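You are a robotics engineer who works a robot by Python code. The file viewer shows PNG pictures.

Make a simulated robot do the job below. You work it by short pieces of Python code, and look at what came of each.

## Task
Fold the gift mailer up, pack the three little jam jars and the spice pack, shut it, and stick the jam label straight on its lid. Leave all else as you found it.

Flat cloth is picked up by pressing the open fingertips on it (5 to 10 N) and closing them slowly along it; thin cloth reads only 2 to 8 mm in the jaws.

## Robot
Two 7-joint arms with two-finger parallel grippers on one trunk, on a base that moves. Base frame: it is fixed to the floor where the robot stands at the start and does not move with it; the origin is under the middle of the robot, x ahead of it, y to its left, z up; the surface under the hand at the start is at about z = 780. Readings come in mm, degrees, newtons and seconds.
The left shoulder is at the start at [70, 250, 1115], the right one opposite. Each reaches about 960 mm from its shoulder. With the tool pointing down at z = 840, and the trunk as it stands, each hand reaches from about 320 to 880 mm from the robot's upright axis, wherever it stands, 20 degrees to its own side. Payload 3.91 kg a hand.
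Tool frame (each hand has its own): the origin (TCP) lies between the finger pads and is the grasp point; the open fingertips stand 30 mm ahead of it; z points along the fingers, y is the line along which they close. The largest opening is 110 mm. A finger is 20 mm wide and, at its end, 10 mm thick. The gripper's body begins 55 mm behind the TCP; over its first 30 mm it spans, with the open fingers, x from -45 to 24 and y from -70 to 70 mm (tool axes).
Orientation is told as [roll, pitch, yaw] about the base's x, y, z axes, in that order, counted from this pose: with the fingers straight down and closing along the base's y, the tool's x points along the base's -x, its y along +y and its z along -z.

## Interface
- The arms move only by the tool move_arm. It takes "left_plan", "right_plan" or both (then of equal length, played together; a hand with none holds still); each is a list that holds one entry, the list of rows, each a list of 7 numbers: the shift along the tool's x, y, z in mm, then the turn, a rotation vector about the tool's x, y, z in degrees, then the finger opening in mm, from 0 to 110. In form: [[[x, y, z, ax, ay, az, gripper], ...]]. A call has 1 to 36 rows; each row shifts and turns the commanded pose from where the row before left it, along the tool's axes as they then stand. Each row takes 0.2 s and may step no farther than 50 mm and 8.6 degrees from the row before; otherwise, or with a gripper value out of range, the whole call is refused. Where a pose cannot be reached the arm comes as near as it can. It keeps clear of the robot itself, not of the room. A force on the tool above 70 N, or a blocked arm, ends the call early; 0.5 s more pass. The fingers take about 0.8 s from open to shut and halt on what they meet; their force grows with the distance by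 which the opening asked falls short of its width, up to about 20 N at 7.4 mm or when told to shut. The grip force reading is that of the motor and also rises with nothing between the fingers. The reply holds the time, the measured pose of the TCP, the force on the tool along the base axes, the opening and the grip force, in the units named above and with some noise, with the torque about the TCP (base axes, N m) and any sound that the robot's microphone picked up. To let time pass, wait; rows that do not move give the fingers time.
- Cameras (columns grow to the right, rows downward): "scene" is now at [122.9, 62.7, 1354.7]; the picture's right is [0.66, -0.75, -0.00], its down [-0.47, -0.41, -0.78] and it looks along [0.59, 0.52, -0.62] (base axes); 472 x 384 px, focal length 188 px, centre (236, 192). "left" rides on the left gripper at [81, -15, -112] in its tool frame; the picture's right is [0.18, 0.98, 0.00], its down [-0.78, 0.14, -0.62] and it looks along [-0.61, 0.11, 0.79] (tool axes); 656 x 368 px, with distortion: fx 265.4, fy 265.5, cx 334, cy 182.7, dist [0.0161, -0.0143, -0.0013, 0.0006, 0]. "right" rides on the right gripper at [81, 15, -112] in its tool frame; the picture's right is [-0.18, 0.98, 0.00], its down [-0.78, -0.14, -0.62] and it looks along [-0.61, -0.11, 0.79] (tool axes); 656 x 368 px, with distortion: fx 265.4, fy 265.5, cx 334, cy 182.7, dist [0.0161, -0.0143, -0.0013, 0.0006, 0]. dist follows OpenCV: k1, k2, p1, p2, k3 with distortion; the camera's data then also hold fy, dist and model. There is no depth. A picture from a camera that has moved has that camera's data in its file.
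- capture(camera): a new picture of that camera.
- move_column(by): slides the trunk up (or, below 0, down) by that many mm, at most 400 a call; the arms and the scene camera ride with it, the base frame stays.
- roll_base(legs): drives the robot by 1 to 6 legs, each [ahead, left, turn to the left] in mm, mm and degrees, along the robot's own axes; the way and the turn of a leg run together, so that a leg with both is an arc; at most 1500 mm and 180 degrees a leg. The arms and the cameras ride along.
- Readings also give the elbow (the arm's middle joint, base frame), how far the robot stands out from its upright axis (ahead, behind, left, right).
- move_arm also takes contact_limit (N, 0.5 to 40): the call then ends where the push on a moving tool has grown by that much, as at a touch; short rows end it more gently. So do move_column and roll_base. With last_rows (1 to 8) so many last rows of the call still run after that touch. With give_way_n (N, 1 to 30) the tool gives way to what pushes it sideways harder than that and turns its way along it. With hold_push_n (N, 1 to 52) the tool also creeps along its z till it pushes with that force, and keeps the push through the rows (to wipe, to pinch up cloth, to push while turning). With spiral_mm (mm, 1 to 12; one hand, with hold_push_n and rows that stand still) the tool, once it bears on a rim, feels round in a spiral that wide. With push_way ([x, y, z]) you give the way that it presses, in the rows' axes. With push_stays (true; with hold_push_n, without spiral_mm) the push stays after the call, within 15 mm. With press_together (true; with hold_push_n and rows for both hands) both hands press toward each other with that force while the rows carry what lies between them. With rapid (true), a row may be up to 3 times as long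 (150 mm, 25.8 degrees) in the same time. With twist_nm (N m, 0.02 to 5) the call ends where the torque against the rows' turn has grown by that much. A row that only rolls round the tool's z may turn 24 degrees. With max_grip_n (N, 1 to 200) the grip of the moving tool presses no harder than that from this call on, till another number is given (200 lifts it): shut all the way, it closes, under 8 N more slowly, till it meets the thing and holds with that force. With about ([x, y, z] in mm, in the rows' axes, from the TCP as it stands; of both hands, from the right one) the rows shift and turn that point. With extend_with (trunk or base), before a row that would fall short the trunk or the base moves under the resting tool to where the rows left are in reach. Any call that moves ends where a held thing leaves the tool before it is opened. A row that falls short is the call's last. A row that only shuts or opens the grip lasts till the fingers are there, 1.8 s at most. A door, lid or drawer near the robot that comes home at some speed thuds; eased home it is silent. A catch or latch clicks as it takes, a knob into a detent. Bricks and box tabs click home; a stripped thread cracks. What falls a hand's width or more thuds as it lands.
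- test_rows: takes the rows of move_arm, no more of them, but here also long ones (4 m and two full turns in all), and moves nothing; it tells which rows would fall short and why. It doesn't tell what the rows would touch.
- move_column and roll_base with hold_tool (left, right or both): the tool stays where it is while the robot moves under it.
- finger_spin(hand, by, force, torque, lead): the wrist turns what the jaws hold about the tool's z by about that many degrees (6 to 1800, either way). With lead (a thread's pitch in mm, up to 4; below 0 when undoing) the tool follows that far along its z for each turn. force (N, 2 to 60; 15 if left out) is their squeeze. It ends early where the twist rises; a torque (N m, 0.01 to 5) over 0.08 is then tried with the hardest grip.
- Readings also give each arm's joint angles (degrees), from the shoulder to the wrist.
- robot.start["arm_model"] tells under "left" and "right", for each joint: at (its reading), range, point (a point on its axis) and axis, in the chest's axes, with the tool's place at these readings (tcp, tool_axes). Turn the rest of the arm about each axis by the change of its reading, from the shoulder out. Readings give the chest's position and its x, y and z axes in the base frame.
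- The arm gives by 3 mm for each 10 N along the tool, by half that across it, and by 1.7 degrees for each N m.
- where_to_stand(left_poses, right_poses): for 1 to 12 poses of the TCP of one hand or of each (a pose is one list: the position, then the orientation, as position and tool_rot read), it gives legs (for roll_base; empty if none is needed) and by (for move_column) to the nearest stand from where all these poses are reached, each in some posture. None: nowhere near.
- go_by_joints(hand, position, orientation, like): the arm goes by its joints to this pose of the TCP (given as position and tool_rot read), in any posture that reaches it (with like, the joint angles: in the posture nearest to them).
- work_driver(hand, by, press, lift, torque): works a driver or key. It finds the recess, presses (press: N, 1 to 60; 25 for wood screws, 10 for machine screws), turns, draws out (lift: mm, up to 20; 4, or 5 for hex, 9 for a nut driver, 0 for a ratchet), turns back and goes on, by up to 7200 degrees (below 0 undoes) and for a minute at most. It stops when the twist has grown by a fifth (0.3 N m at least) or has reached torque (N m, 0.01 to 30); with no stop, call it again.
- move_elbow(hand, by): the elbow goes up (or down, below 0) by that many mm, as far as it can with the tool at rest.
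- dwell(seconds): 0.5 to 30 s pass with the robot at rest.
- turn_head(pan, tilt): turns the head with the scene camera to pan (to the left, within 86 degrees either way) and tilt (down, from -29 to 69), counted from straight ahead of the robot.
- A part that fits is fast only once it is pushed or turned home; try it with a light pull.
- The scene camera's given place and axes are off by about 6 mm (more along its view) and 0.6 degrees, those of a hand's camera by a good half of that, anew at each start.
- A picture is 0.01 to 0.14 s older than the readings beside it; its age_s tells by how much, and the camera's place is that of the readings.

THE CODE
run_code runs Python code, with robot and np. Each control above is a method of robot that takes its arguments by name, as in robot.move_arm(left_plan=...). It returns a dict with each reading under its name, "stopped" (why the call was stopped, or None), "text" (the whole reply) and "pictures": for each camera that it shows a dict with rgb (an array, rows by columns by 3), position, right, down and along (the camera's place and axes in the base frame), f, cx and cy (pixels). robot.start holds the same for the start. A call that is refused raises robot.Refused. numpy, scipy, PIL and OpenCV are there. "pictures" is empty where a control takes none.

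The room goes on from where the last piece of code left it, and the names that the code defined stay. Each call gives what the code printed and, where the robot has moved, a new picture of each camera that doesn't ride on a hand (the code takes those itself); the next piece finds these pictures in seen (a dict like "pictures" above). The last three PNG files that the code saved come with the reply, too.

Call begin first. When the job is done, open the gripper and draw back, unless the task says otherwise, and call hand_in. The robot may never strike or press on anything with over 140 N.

Request:
begin()

```text
The code runs in /workdir/runs/start0.
t: 0.0
left_position: [413.2, 556.1, 1002.5]
left_tool_rot: [0.0, 0.1, 0.0]
left_contact_force: [-0.6, -0.6, -0.1]
left_moment: [-0.01, 0.04, 0.03]
left_opening: 110.0
left_grip_force: 0.1
left_joint angles: [-0.3, 77.5, 23.3, 112.2, 86.2, -115.7, 18.7]
left_elbow: [88.3, 639.8, 1038.8]
right_position: [491.2, 96.5, 1095.0]
right_tool_rot: [0.0, 0.1, 0.0]
right_contact_force: [-0.5, 0.2, -0.2]
right_moment: [0.01, 0.02, -0.01]
right_opening: 110.0
right_grip_force: 0.0
right_joint angles: [97.4, 3.9, -72.6, 91.2, -82.0, 107.5, -90.3]
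right_elbow: [464.6, -260.1, 1174.1]
trunk travel left (down, up): [-550.0, 390.0]
robot x, y, heading: [1.6, -1.7, 0.2]
stands out: [546.0, 290.0, 718.0, 322.0]
chest position: [3.6, 3.8, 1114.3]
chest axes: [[1.0, 0.0, -0.0032], [0.0, 1.0, -0.0022], [0.0032, 0.0022, 1.0]]
head pan, tilt: [41.0, 38.1]
at 0 s; pictures: scene
```

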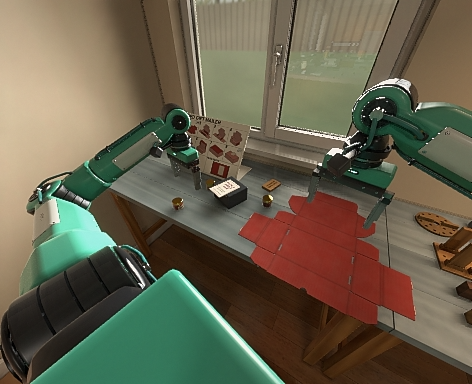

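```python
from PIL import Image
import cv2, json
print(robot.start.keys())
def save(p,name,scale=1):
    im=Image.fromarray(p['rgb'])
    if scale!=1: im=im.resize((int(im.width*scale),int(im.height*scale)),Image.LANCZOS)
    im.save(name)
P={}
for c in ['scene','left','right']:
    r=robot.capture(camera=c)
    p=r['pictures'][c]; P[c]=p
    print(c,{k:v for k,v in p.items() if k!='rgb'})
    save(p,c+'.png',2.5 if c=='scene' else 2)
print(robot.start['arm_model'])
```

```text
dict_keys(['stopped', 'text', 't', 'left_position', 'left_tool_rot', 'left_contact_force', 'left_moment', 'left_opening', 'left_grip_force', 'left_joint angles', 'left_elbow', 'right_position', 'right_tool_rot', 'right_contact_force', 'right_moment', 'right_opening', 'right_grip_force', 'right_joint angles', 'right_elbow', 'trunk travel left (down, up)', 'robot x, y, heading', 'stands out', 'chest position', 'chest axes', 'head pan, tilt', 'pictures', 'arm_model'])
scene {'position': array([ 122.9,   62.7, 1354.7]), 'right': array([ 6.564e-01, -7.545e-01, -4.000e-04]), 'down': array([-0.4681, -0.4068, -0.7845]), 'along': array([ 0.5917,  0.5151, -0.6201]), 'f': 188.3, 'cx': 236.0, 'cy': 192.0, 'age_s': 0.026}
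left {'position': array([ 333.8,  542.6, 1113.7]), 'right': array([-1.791e-01,  9.838e-01, -2.000e-04]), 'down': array([0.7754, 0.1413, 0.6155]), 'along': array([ 0.6055,  0.1101, -0.7882]), 'f': 265.4, 'cx': 334.0, 'cy': 182.7, 'fy': 265.5, 'dist': array([ 0.0161, -0.0143, -0.0013,  0.0006,  0.    ]), 'model': 'radial', 'age_s': 0.037}
right {'position': array([ 410.8,  110.4, 1207.5]), 'right': array([ 1.785e-01,  9.840e-01, -8.000e-04]), 'down': array([ 0.7755, -0.1402,  0.6156]), 'along': array([ 0.6055, -0.1105, -0.7881]), 'f': 265.4, 'cx': 334.0, 'cy': 182.7, 'fy': 265.5, 'dist': array([ 0.0161, -0.0143, -0.0013,  0.0006,  0.    ]), 'model': 'radial', 'age_s': 0.049}
{'left': {'at': [-0.31, 77.45, 23.3, 112.19, 86.23, -115.69, 18.69], 'range': [[-66.0, 170.0], [-23.0, 147.0], [-147.0, 147.0], [2.0, 144.0], [-164.0, 164.0], [-115.0, 115.0], [-172.0, 172.0]], 'point': [[66.4, 171.9, 0.9], [66.4, 247.5, 1.1], [66.4, 364.7, -24.7], [84.6, 639.9, -77.3], [192.3, 624.2, -26.6], [406.6, 551.3, 83.4], [406.9, 551.5, 28.4]], 'axis': [[0.0, -1.0, -0.0022], [1.0, 0.0, -0.0023], [0.0005, -0.9766, 0.2151], [0.3936, -0.1976, -0.8978], [-0.8514, 0.2901, -0.4371], [-0.3201, -0.9474, -0.0052], [-0.0054, -0.0036, 1.0]], 'slides': [False, False, False, False, False, False, False], 'tcp': [407.6, 551.9, -106.6], 'tool_axes': [[-1.0, -0.0003, -0.0054], [-0.0003, 1.0, 0.0036], [0.0054, 0.0036, -1.0]]}, 'right': {'at': [97.38, 3.85, -72.59, 91.2, -82.02, 107.5, -90.31], 'range': [[-66.0, 170.0], [-23.0, 147.0], [-147.0, 147.0], [2.0, 144.0], [-164.0, 164.0], [-115.0, 115.0], [-172.0, 172.0]], 'point': [[66.4, -176.9, 0.2], [66.4, -252.5, 0.0], [185.1, -260.6, 15.7], [462.5, -260.4, 58.6], [482.7, -148.6, 97.4], [483.6, 91.1, 173.9], [483.9, 91.3, 118.9]], 'axis': [[0.0, -1.0, -0.0022], [0.1316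, 0.0022, -0.9913], [0.9891, -0.0674, 0.1312], [-0.1455, -0.3006, 0.9426], [0.0035, 0.9526, 0.3043], [-1.0, 0.0054, -0.0054], [0.0054, 0.0038, -1.0]], 'slides': [False, False, False, False, False, False, False], 'tcp': [484.6, 91.8, -16.1], 'tool_axes': [[-1.0, 0.0, -0.0054], [0.0, 1.0, 0.0038], [0.0054, 0.0038, -1.0]]}}
at 0 s; pictures: scene.png, left.png, right.png
```

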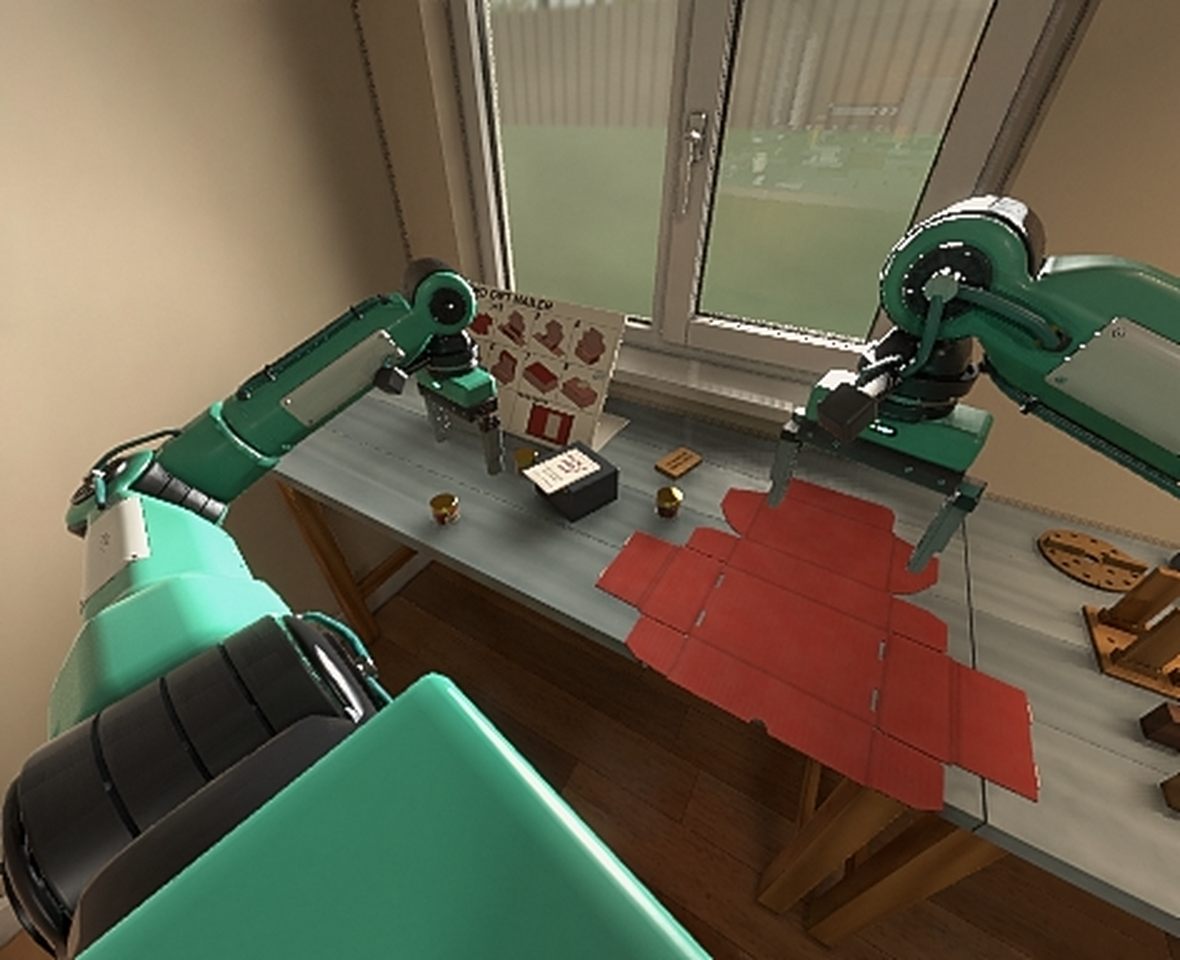

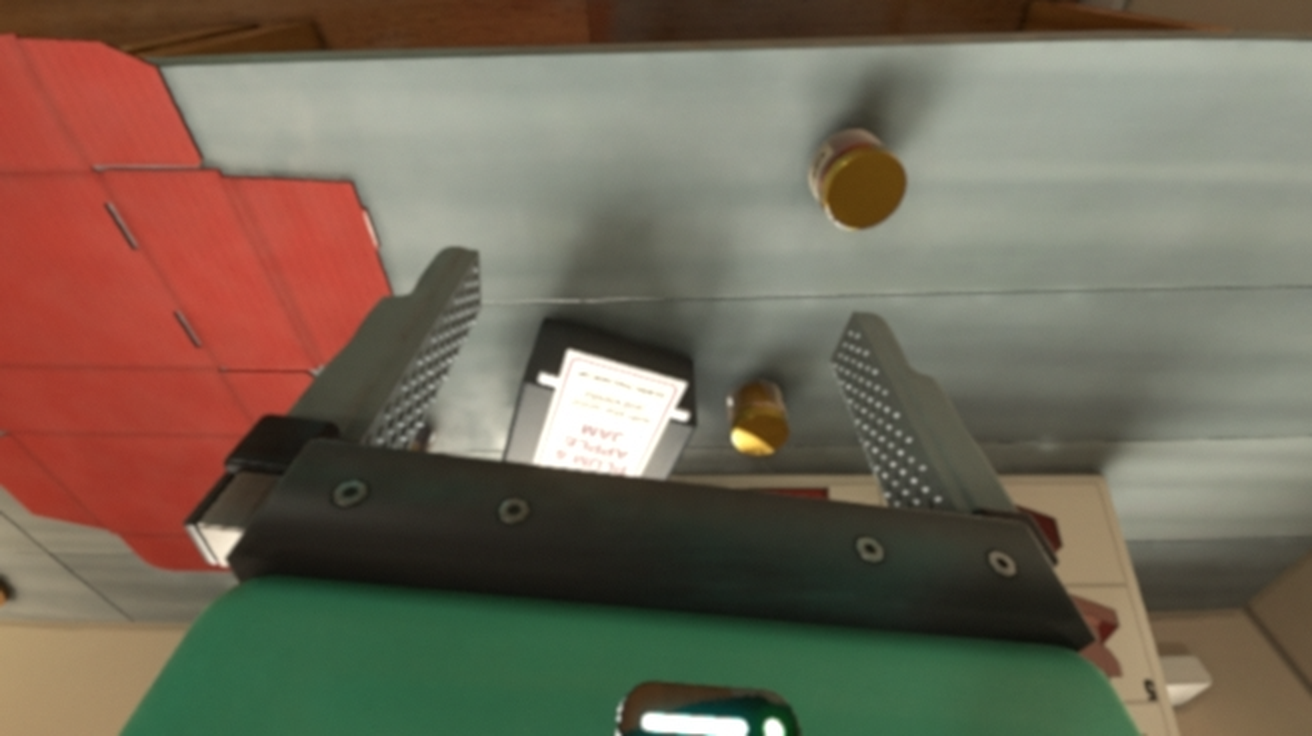

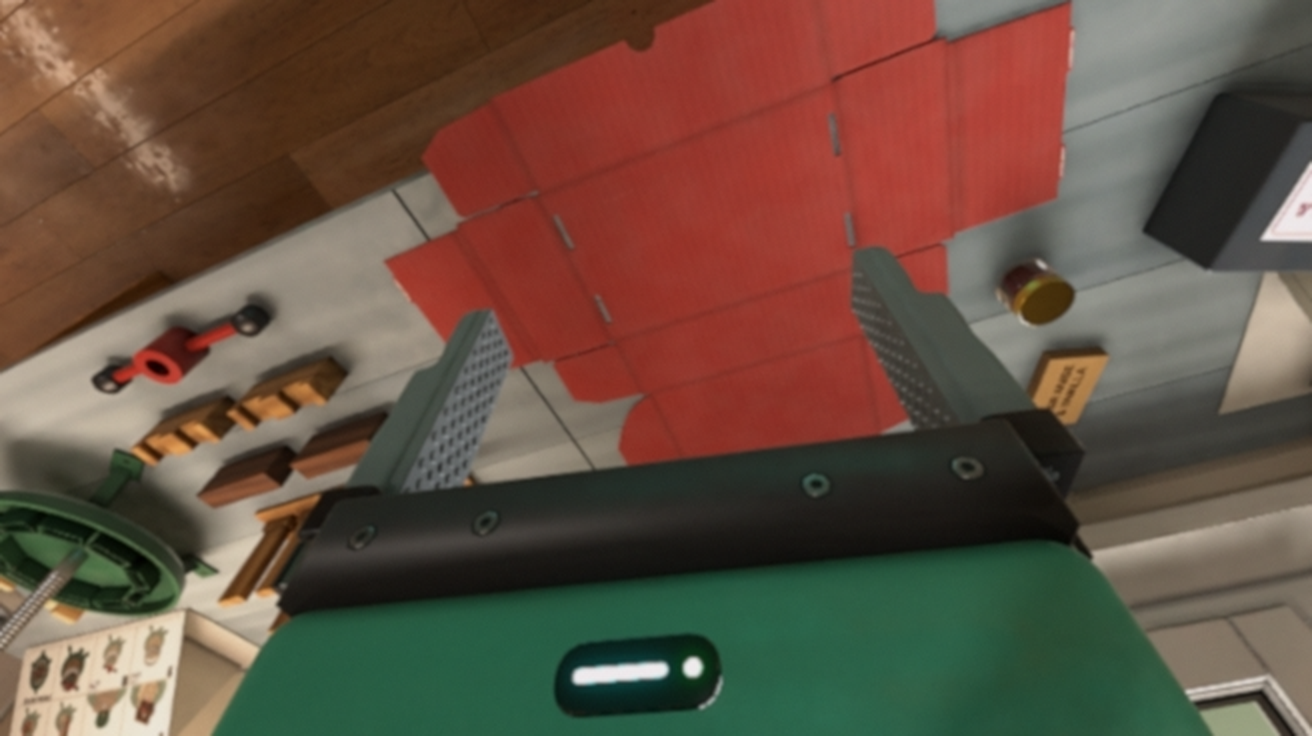

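```python
from scipy.spatial.transform import Rotation as Rot, Slerp
np.set_printoptions(precision=1,suppress=True,linewidth=160)
R0=np.diag([-1.,1,-1])
def rpy2R(rpy): return Rot.from_euler('xyz',rpy,degrees=True).as_matrix()@R0
def R2rpy(R): return Rot.from_matrix(R@R0.T).as_euler('xyz',degrees=True)
def Rzy(z,y):
    z=np.array(z,float);z/=np.linalg.norm(z);y=np.array(y,float);y-=z*(y@z);y/=np.linalg.norm(y)
    return np.column_stack([np.cross(y,z),y,z])
def Rzx(z,x):
    z=np.array(z,float);z/=np.linalg.norm(z);x=np.array(x,float);x-=z*(x@z);x/=np.linalg.norm(x)
    return np.column_stack([x,np.cross(z,x),z])
def rotv(axis,deg):
    a=np.array(axis,float);return Rot.from_rotvec(a/np.linalg.norm(a)*np.radians(deg)).as_matrix()
def Kd(p):
    K=np.array([[p['f'],0,p['cx']],[0,p.get('fy',p['f']),p['cy']],[0,0,1.]]);d=np.array(p.get('dist',np.zeros(5)),float);return K,d
def camR(p):
    M=np.column_stack([p['right'],p['down'],p['along']]);u,s,v=np.linalg.svd(M);return u@v
def ray(p,u,v):
    K,d=Kd(p);n=cv2.undistortPoints(np.array([[[u,v]]],float),K,d)[0,0]
    r=camR(p)@np.array([n[0],n[1],1]);return r/np.linalg.norm(r)
def hit(p,u,v,z=780.):
    r=ray(p,u,v);o=np.array(p['position']);return o+r*(z-o[2])/r[2]
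def proj(p,X):
    X=np.atleast_2d(np.array(X,float));K,d=Kd(p);c=(X-p['position'])@camR(p)
    x=c[:,0]/c[:,2];y=c[:,1]/c[:,2];r2=x*x+y*y;k=1+d[0]*r2+d[1]*r2*r2
    xd=x*k+2*d[2]*x*y+d[3]*(r2+2*x*x);yd=y*k+d[2]*(r2+2*y*y)+2*d[3]*x*y
    out=np.column_stack([K[0,0]*xd+K[0,2],K[1,1]*yd+K[1,2]]);out[(c[:,2]<=0)|(r2>4)]=-1e4
    return out
def tri(obs):
    A=np.zeros((3,3));b=np.zeros(3)
    for p,u,v in obs:
        r=ray(p,u,v);M=np.eye(3)-np.outer(r,r);A+=M;b+=M@p['position']
    X=np.linalg.solve(A,b);return X,[float(np.linalg.norm(proj(p,X)[0]-[u,v]).round(1)) for p,u,v in obs]
def ortho(p,x0,x1,y0,y1,z=780.,s=2.,grid=50,name=None):
    # top view: up=+x, left=+y
    xs=np.arange(x1,x0,-1/s);ys=np.arange(y1,y0,-1/s);Y,X=np.meshgrid(ys,xs)
    uv=proj(p,np.column_stack([X.ravel(),Y.ravel(),np.full(X.size,z)])).astype(np.float32)
    im=cv2.remap(p['rgb'],uv[:,0].reshape(X.shape),uv[:,1].reshape(X.shape),cv2.INTER_CUBIC)
    if grid:
        for x in np.arange(np.ceil(x0/grid)*grid,x1,grid):
            r=int(round((x1-x)*s));cv2.line(im,(0,r),(12,r),(255,255,0),1);cv2.putText(im,str(int(x)),(14,r+4),0,0.4,(255,255,0),1)
            for y in np.arange(np.ceil(y0/grid)*grid,y1,grid):
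                c=int(round((y1-y)*s));cv2.drawMarker(im,(c,r),(0,255,255),cv2.MARKER_CROSS,5,1)
        for y in np.arange(np.ceil(y0/grid)*grid,y1,grid):
            c=int(round((y1-y)*s));cv2.line(im,(c,0),(c,12),(255,255,0),1);cv2.putText(im,str(int(y)),(c-12,24),0,0.4,(255,255,0),1)
    if name: Image.fromarray(im).save(name)
    return im
S={'last':robot.start}
CMD={}
def meas(h):
    r=S['last'];return np.array(r[h+'_position'],float),rpy2R(r[h+'_tool_rot'])
GR={'left':110.,'right':110.}
def sync(h=None):
    for k in ([h] if h else ['left','right']): CMD[k]=meas(k)
sync()
def st(r=None,hs=('left','right')):
    r=r or S['last']
    for h in hs:
        print(f"{h[0].upper()} p={np.array(r[h+'_position'])} rpy={np.array(r[h+'_tool_rot'])} F={np.array(r[h+'_contact_force'])} M={r[h+'_moment']} op={r[h+'_opening']} g={r[h+'_grip_force']} J={np.array(r[h+'_joint angles']).round().astype(int)}")
    if r.get('stopped'): print('STOPPED:',r['stopped'])
    extra=[l for l in r['text'].split('\n') if l.split(':')[0] not in robot.start.keys() and not l.startswith('at ')]
    if extra: print('  >>',extra)
def cap(c,name=None,scale=2,flip=False):
    r=robot.capture(camera=c);p=r['pictures'][c];P[c]=p
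    if name:
        im=Image.fromarray(p['rgb']);im=im.resize((int(im.width*scale),int(im.height*scale)),Image.LANCZOS)
        if flip: im=im.rotate(180)
        im.save(name)
    return p
ortho(P['scene'],250,1000,-350,900,s=1,name='o.png')
ortho(P['right'],300,900,-300,500,s=1.5,name='o2.png')
ortho(P['left'],300,900,100,900,s=1.5,name='o3.png')
```

```text
at 0 s; pictures: o.png, o2.png, o3.png
```

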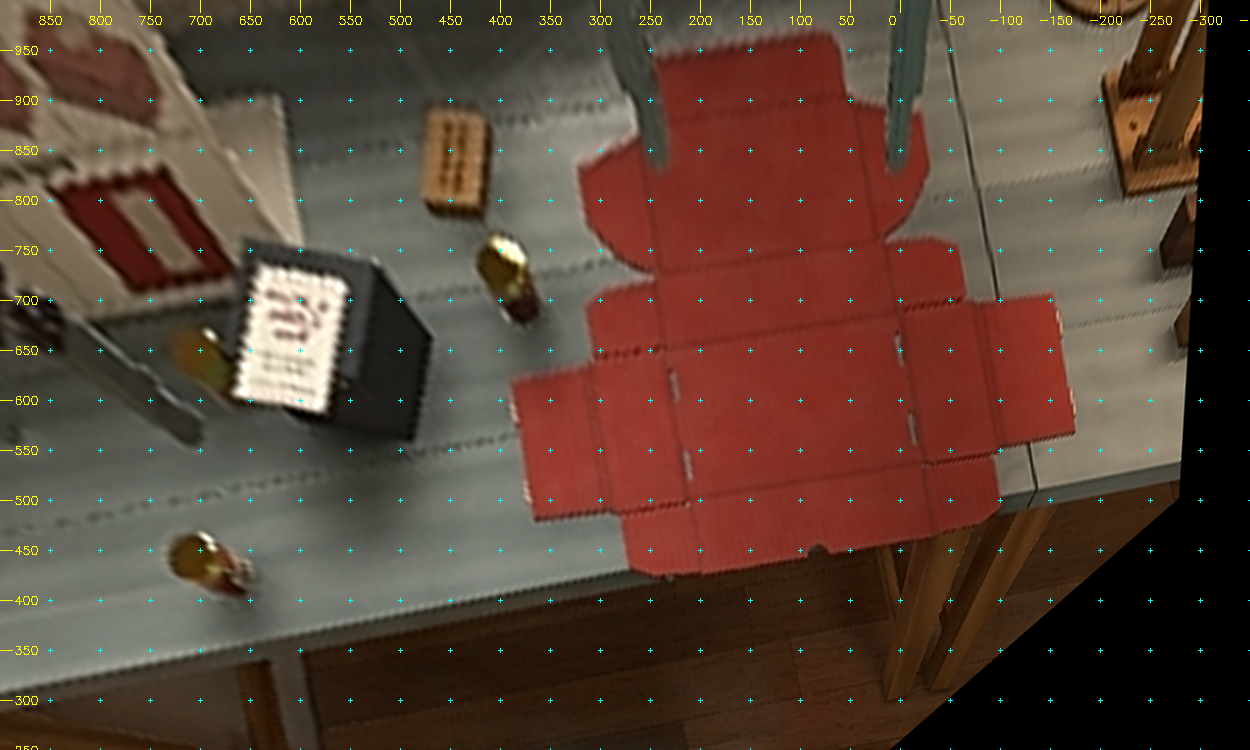

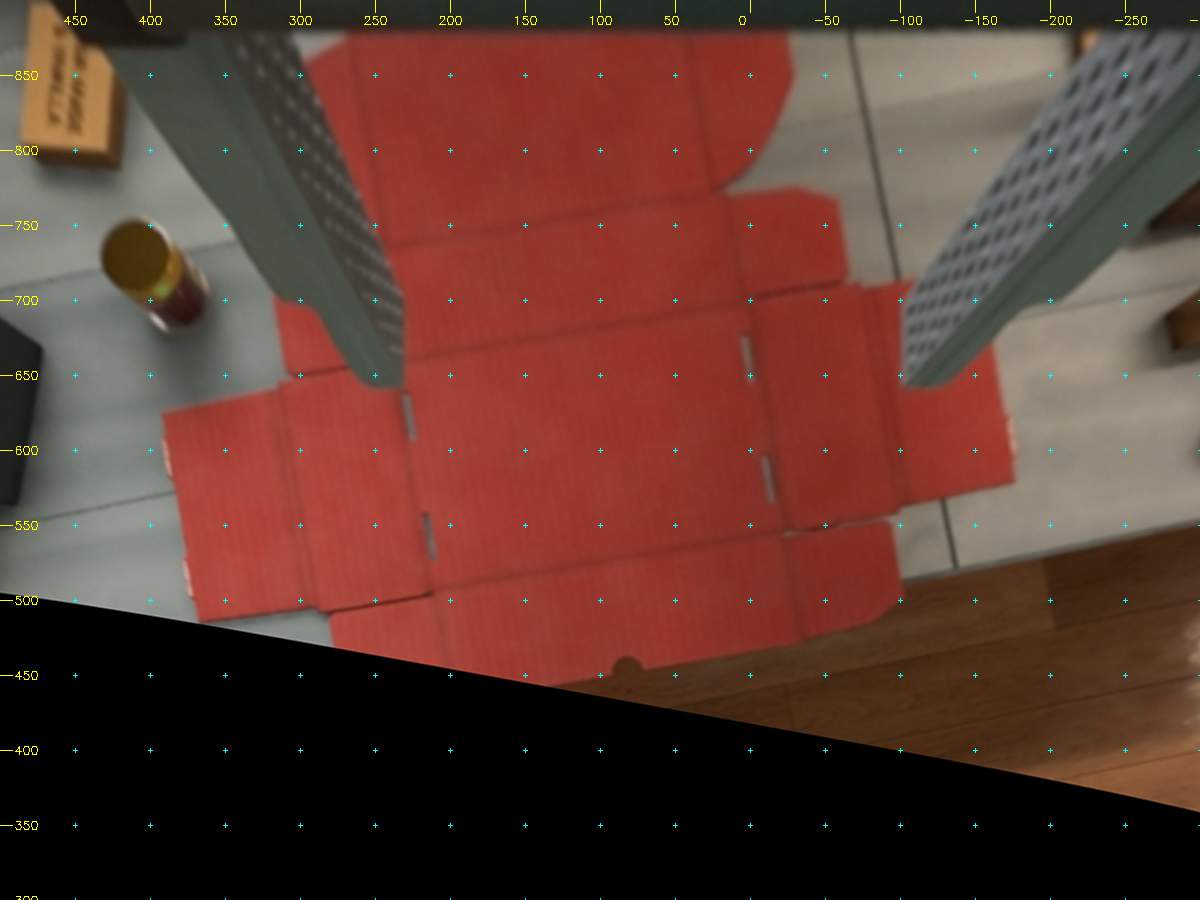

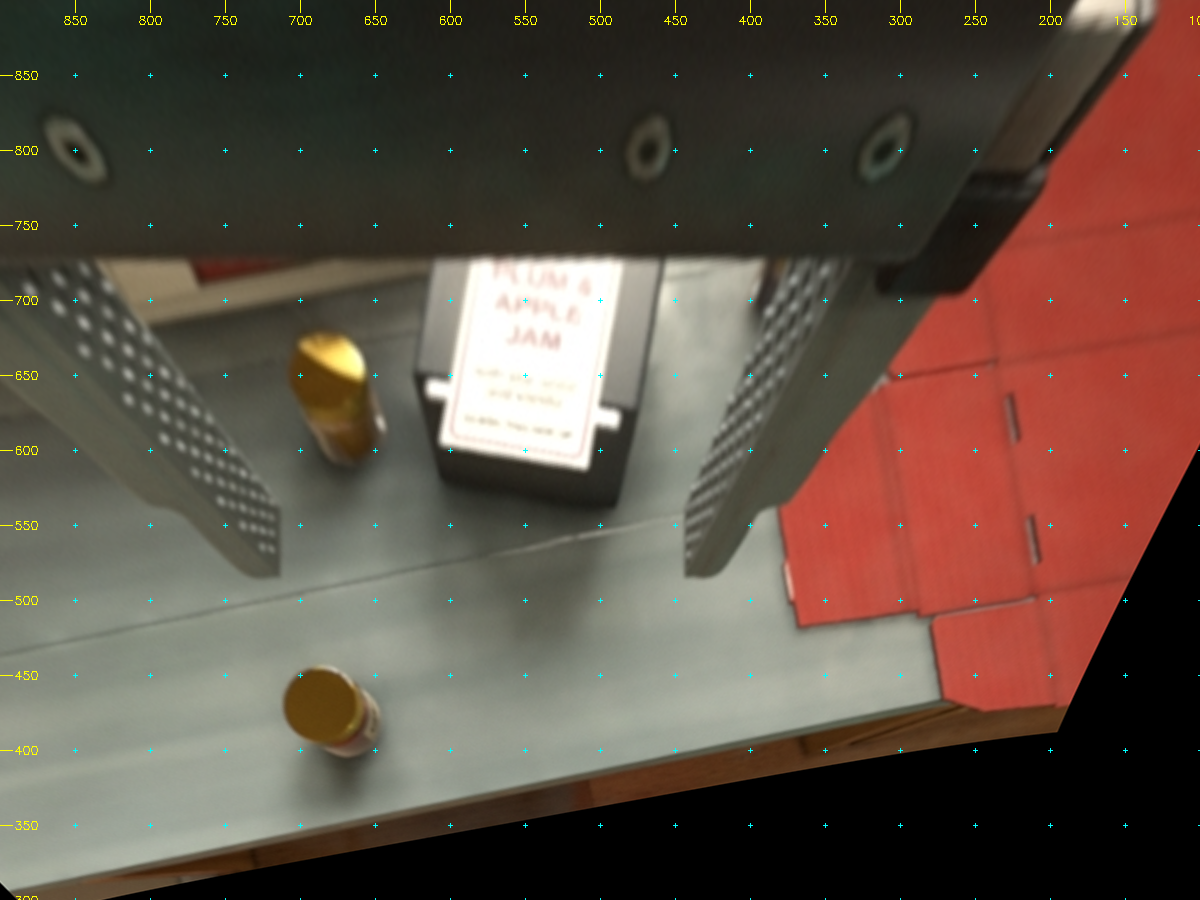

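```python
def interp(p0,Ra,p1,Rb,n):
    rv=Rot.from_matrix(Ra.T@Rb).as_rotvec()
    return [(p0+(p1-p0)*i/n,Ra@Rot.from_rotvec(rv*i/n).as_matrix()) for i in range(1,n+1)]
def nsteps(p0,Ra,p1,Rb,step,astep):
    return max(1,int(np.ceil(np.linalg.norm(p1-p0)/step-1e-6)),int(np.ceil(np.degrees(Rot.from_matrix(Ra.T@Rb).magnitude())/astep-1e-6)))
def torows(h,poses,gs,start=None):
    p,R=start or CMD[h];rows=[]
    for (q,Q),g in zip(poses,gs):
        rows.append([float(v) for v in R.T@(q-p)]+[float(v) for v in np.degrees(Rot.from_matrix(R.T@Q).as_rotvec())]+[float(g)]);p,R=q,Q
    return rows
def asR(R,h):
    if R is None: return CMD[h][1]
    R=np.array(R,float);return rpy2R(R) if R.shape==(3,) else R
def play(paths,g=None,quiet=False,**kw):
    # paths: {hand:[(p,R),...]}
    n=max(len(v) for v in paths.values());g=g or {}
    paths={h:v+[v[-1]]*(n-len(v)) for h,v in paths.items()}
    for i in range(0,n,36):
        a={}
        for h,v in paths.items():
            gg=g.get(h,GR[h]);seg=v[i:i+36]
            gs=list(gg[i:i+36]) if hasattr(gg,'__len__') else [gg]*len(seg)
            a[h+'_plan']=[torows(h,seg,gs)];a['_g'+h]=gs[-1]
        gl={h:a.pop('_g'+h) for h in paths}
        r=robot.move_arm(**a,**kw);S['last']=r
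        for h,v in paths.items():
            GR[h]=gl[h];CMD[h]=v[min(i+36,n)-1]
        if r['stopped'] or 'hold_push_n' in kw or 'give_way_n' in kw:
            for h in paths: sync(h)
            break
    if not quiet or r['stopped']: st(r,list(paths))
    for h in paths:
        e=meas(h)[0]-CMD[h][0];ea=np.degrees(Rot.from_matrix(meas(h)[1].T@CMD[h][1]).magnitude())
        if np.linalg.norm(e)>3 or ea>1.5: print('  !! dev',h,e,round(ea,1))
    return r
def mkpath(h,wps,step=30,astep=6,start=None):
    p,R=start or CMD[h];out=[]
    for q,Q in wps:
        q=p if q is None else np.array(q,float);Q=R if Q is None else asR(Q,h)
        out+=interp(p,R,q,Q,nsteps(p,R,q,Q,step,astep));p,R=q,Q
    return out
def go(h,p=None,R=None,g=None,step=30,astep=6,hold=0,**kw):
    path=mkpath(h,[(p,R)],step,astep);path+=[path[-1]]*hold
    return play({h:path},{h:g} if g is not None else None,**kw)
def rel(h,d,**kw): return go(h,CMD[h][0]+np.array(d,float),**kw)
def go2(pl,Rl,pr,Rr,gl=None,gr=None,step=30,astep=6,hold=0,**kw):
    T={'left':(CMD['left'][0] if pl is None else np.array(pl,float),asR(Rl,'left')),'right':(CMD['right'][0] if pr is None else np.array(pr,float),asR(Rr,'right'))}
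    n=max(nsteps(*CMD[h],*T[h],step,astep) for h in T)
    g={}
    if gl is not None: g['left']=gl
    if gr is not None: g['right']=gr
    return play({h:interp(*CMD[h],*T[h],n)+[T[h]]*hold for h in T},g,**kw)
def grip(h,g,n=1,**kw): return play({h:[CMD[h]]*n},{h:g},**kw)
def test(h,wps,start=None):
    p,R=CMD[h];poses=[]
    for q,Q in wps:
        q=p if q is None else np.array(q,float);Q=R if Q is None else asR(Q,h);poses.append((q,Q));p,R=q,Q
    r=robot.test_rows(**{h+'_plan':[torows(h,poses,[GR[h]]*len(poses))]});print(r['text']);return r
r=test('left',[([500,700,1010],[0,-45,10])])
r=test('left',[([560,720,990],[0,-45,10])])
```

```text
every row is in reach
every row is in reach
at 0 s; pictures: scene
```

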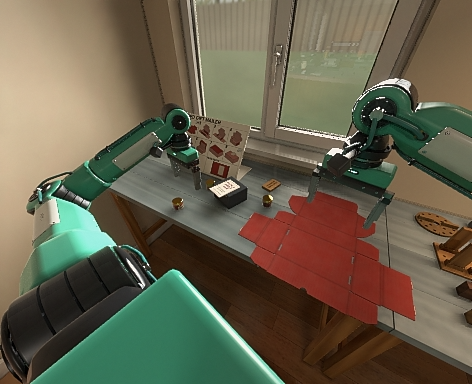

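```python
go('left',[540,700,960],[0,-45,10])
cap('left','l.png',2,True);print(P['left']['position'],P['left']['along'])
```

```text
L p=[540.6 700.1 960.2] rpy=[  0.3 -45.    9.8] F=[ 0.4 -0.6  0.6] M=[-0.01, 0.01, 0.0] op=110.0 g=0.1 J=[ -4  63  30  97  62 -71   2]
  >> ["left joints allow a turn about the tool's z of: [180.0, -280.0]"]
[407.5 662.6 980.9] [ 1.   0.3 -0.1]
at 2 s; pictures: scene, l.png
```

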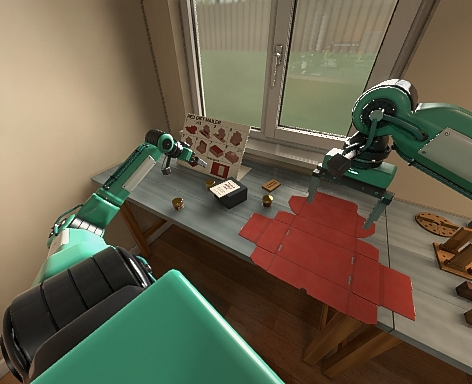

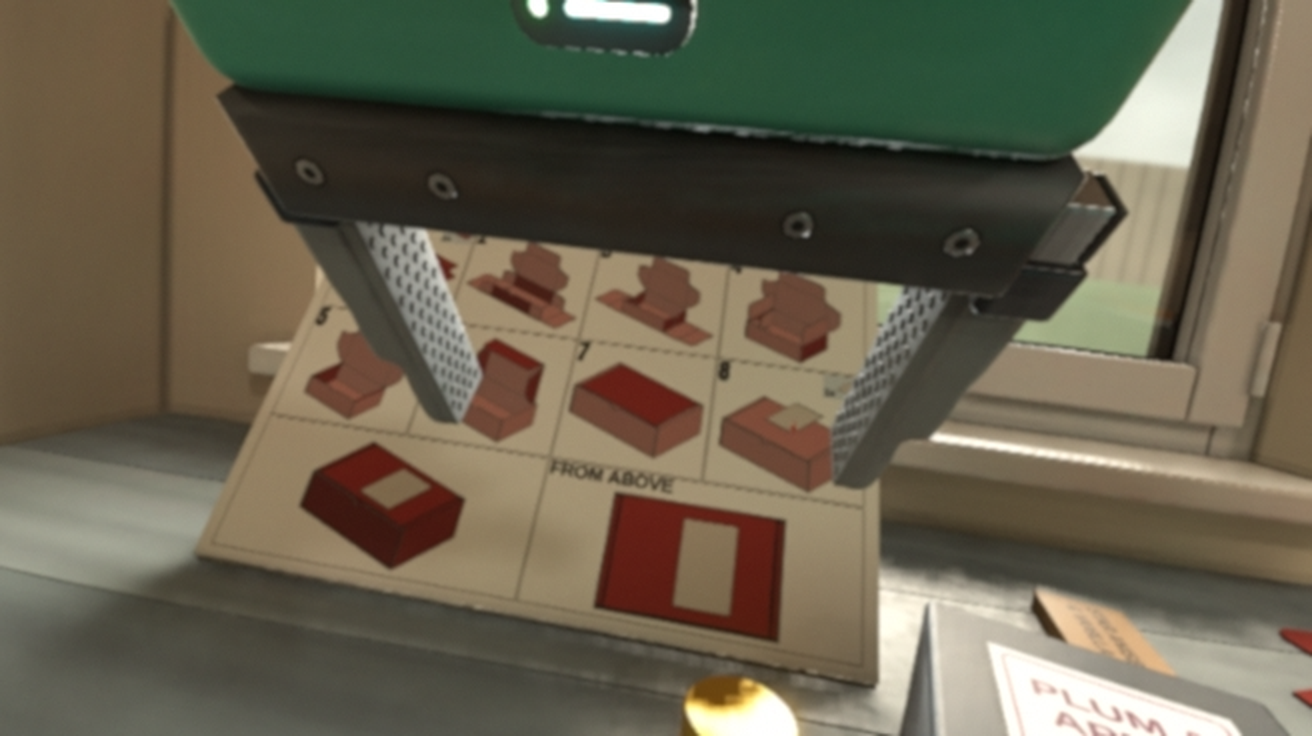

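```python
pa=P['left']
print(hit(pa,656-876/2,368-685/2),hit(pa,656-198/2,368-555/2))
go('left',[610,790,1075],[0,-45,0])
pb=cap('left','l.png',2,True)
```

```text
[721.8 594.1 780. ] [ 644.1 1020.   780. ]
L p=[ 609.2  788.8 1077. ] rpy=[ -0.2 -45.    0.1] F=[ 0.3  0.3 -0.2] M=[0.02, 0.02, 0.0] op=110.0 g=0.0 J=[ 48  71  -8  64  74 -78 -23]
  >> ["left joints allow a turn about the tool's z of: [150.0, -200.0]"]
at 5 s; pictures: scene, l.png
```

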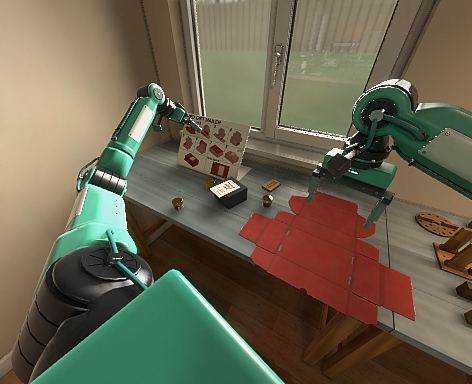

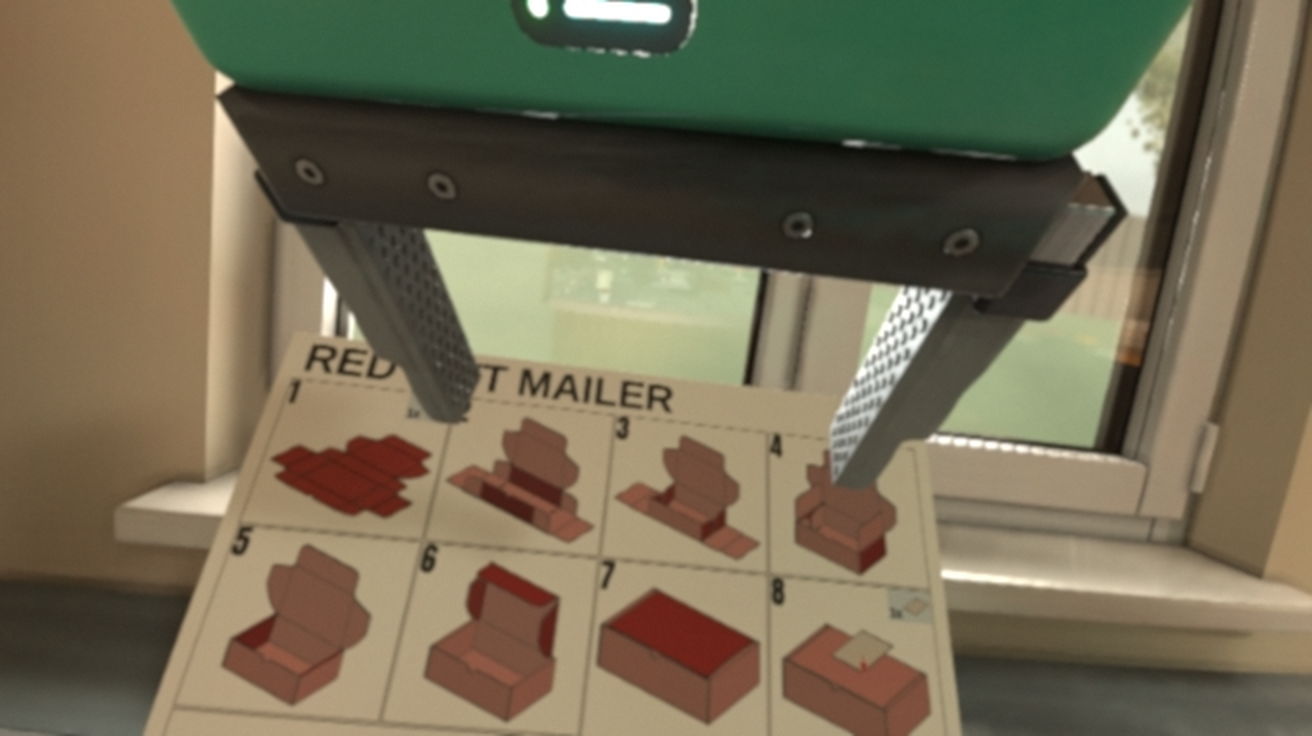

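```python
def crop(p,name,box,scale=4,flip=False):
    im=Image.fromarray(p['rgb'])
    if flip: im=im.rotate(180)
    im=im.crop(box);im.resize((int(im.width*scale),int(im.height*scale)),Image.BICUBIC).save(name)
def avgcap(c,n=4):
    ps=[robot.capture(camera=c)['pictures'][c] for i in range(n)]
    p=dict(ps[-1]);p['rgb']=np.mean([q['rgb'].astype(float) for q in ps],0).round().astype(np.uint8)
    for k in ['position','right','down','along']: p[k]=np.mean([q[k] for q in ps],0)
    P[c]=p;return p
pb=avgcap('left')
crop(pb,'a.png',(90,180,490,368),4,True)
crop(pa,'b.png',(100,170,450,345),4.5,True)
```

```text
at 5 s; pictures: a.png, b.png
```

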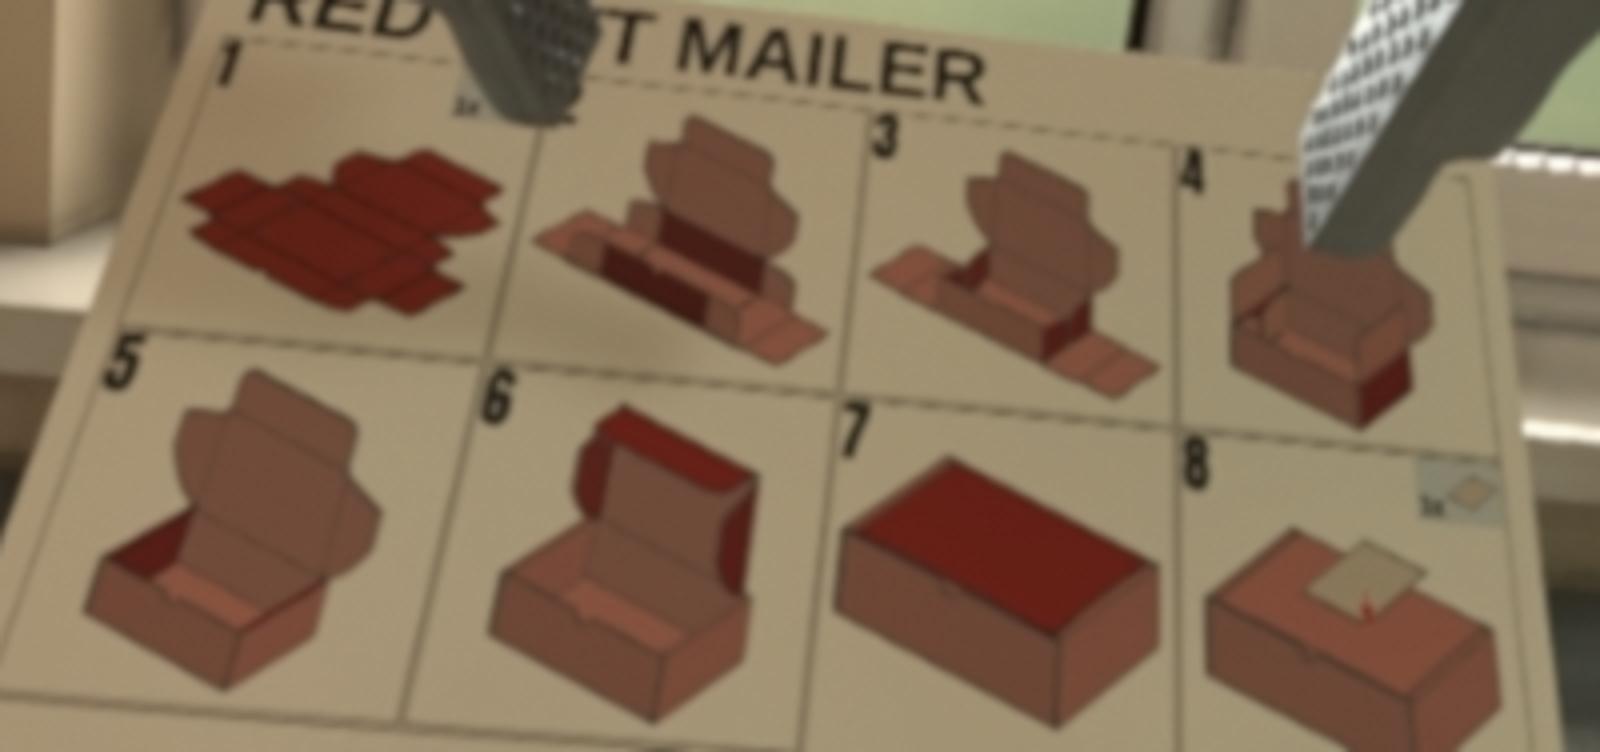

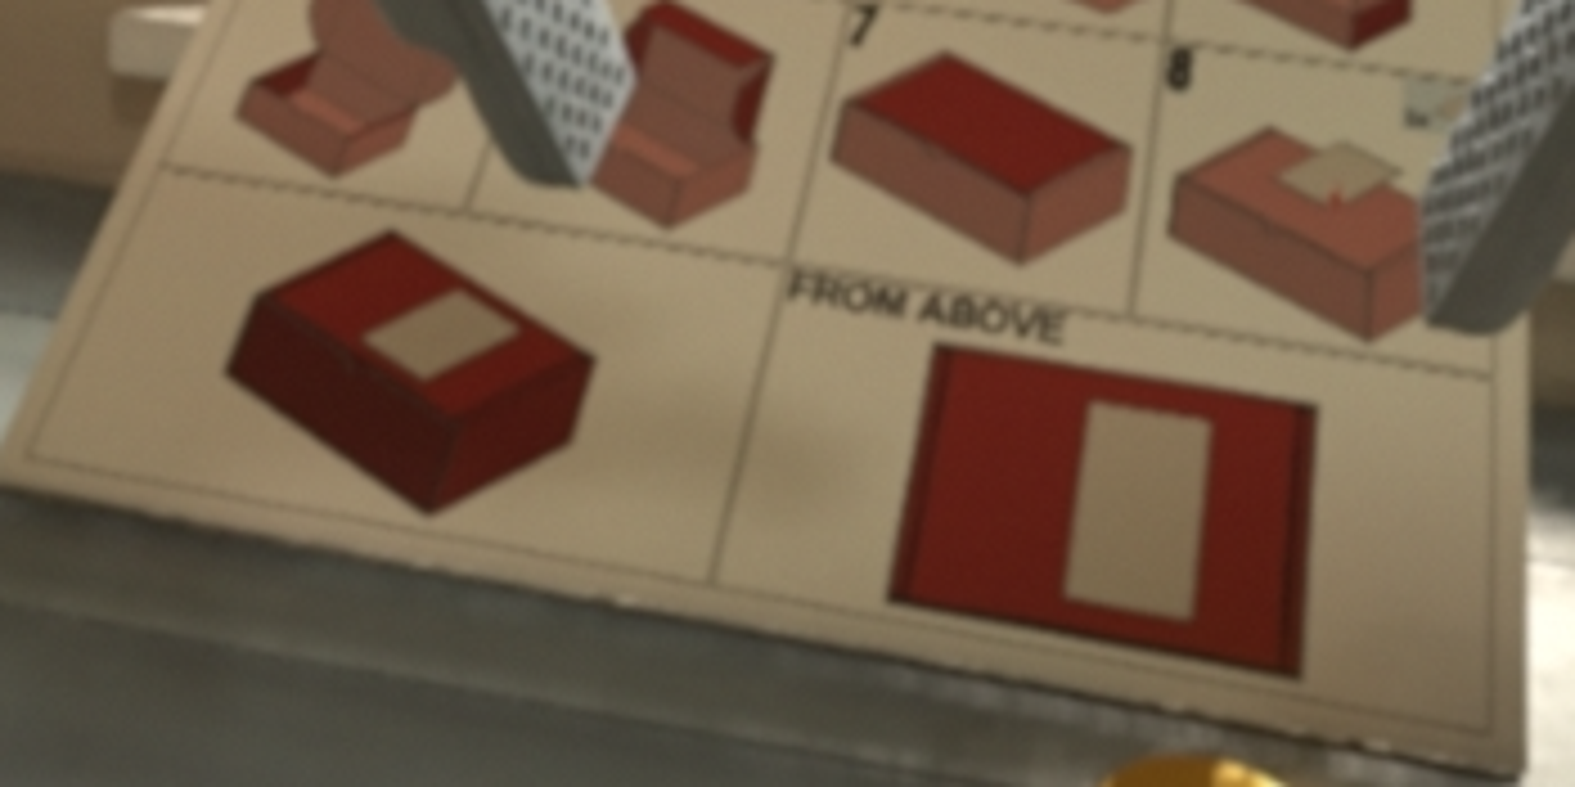

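```python
go('left',[590,690,945],[0,-32,-10])
pc=avgcap('left');crop(pc,'a.png',(0,0,656,368),2,True)
go('left',[500,560,960],[0,-10,-10])
pd=avgcap('left');crop(pd,'b.png',(0,0,656,368),2,True)
```

```text
L p=[590.6 689.9 947.9] rpy=[  0.  -32.3 -10. ] F=[ 0.8 -0.3  0.2] M=[0.01, 0.01, 0.02] op=110.0 g=0.0 J=[ 24  72  -4  80  80 -76 -19]
  >> ["left joints allow a turn about the tool's z of: [150.0, -270.0]"]
L p=[498.5 559.  962.9] rpy=[  0.  -10.2  -9.9] F=[0.2 0.1 0.1] M=[-0.03, -0.01, 0.02] op=110.0 g=0.1 J=[ 20  80  -7 105  83 -94   6]
  >> ["left joints allow a turn about the tool's z of: [170.0, -170.0]"]
  !! dev left [-1.5 -1.   2.9] 0.2
at 9 s; pictures: scene, a.png, b.png
```

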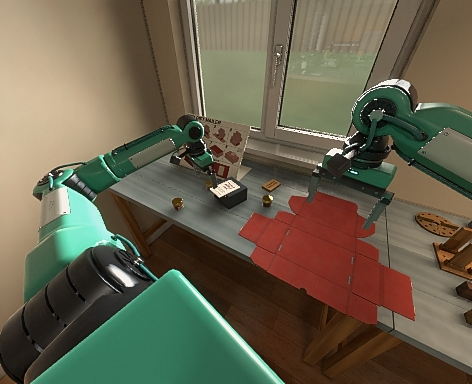

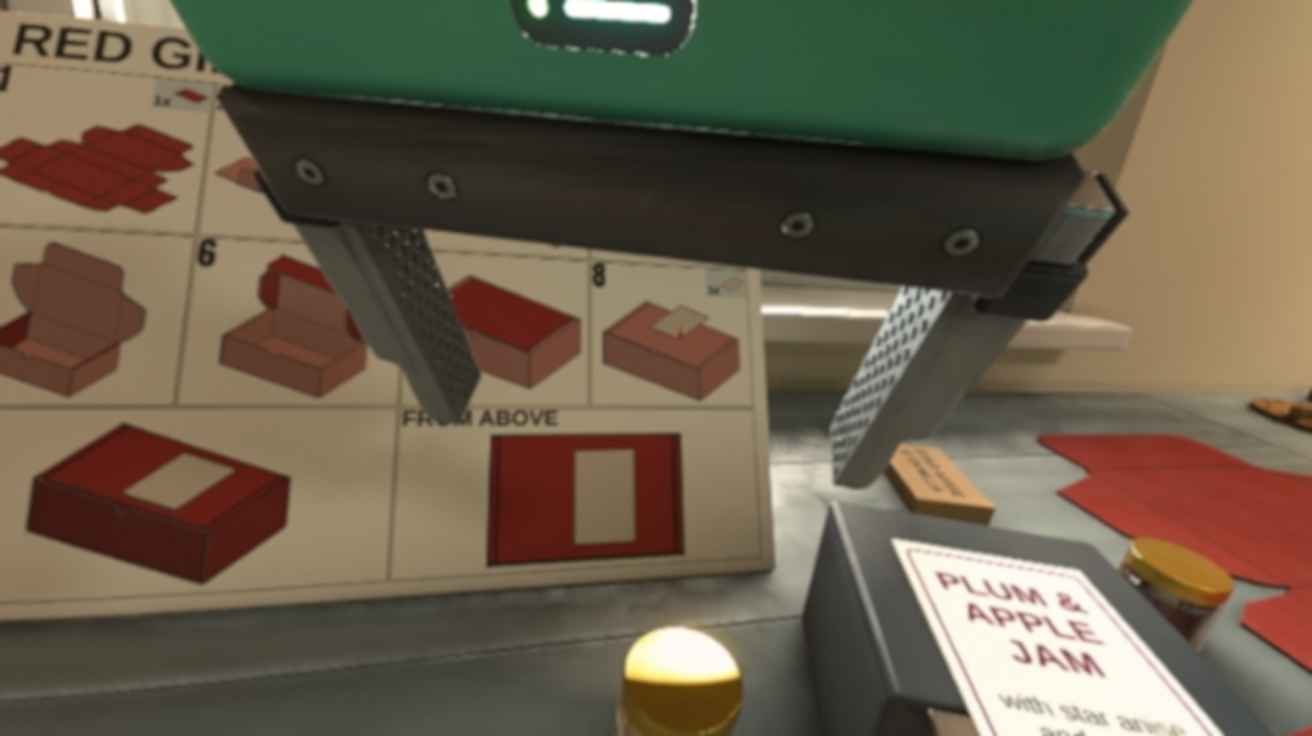

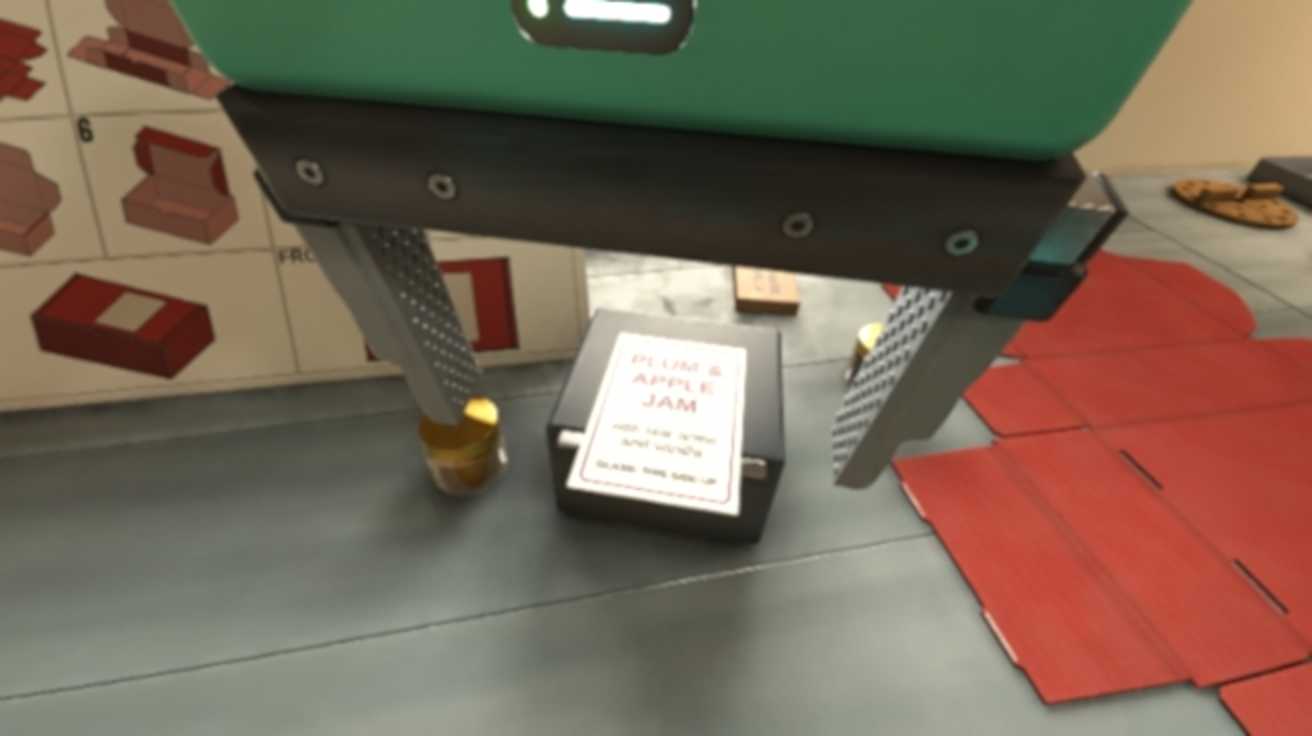

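```python
crop(pc,'a.png',(230,205,355,295),10,True)
go('left',[480,420,900],[0,-10,-60])
pe=avgcap('left');crop(pe,'b.png',(0,0,656,368),2,True)
```

```text
L p=[479.1 420.1 901.6] rpy=[ -0.1  -9.8 -60. ] F=[-0.4 -0.5  0. ] M=[0.0, -0.05, 0.0] op=110.0 g=0.0 J=[ 25  70 -18 117  82 -97 -26]
  >> ["left joints allow a turn about the tool's z of: [140.0, -200.0]"]
at 11 s; pictures: scene, a.png, b.png
```

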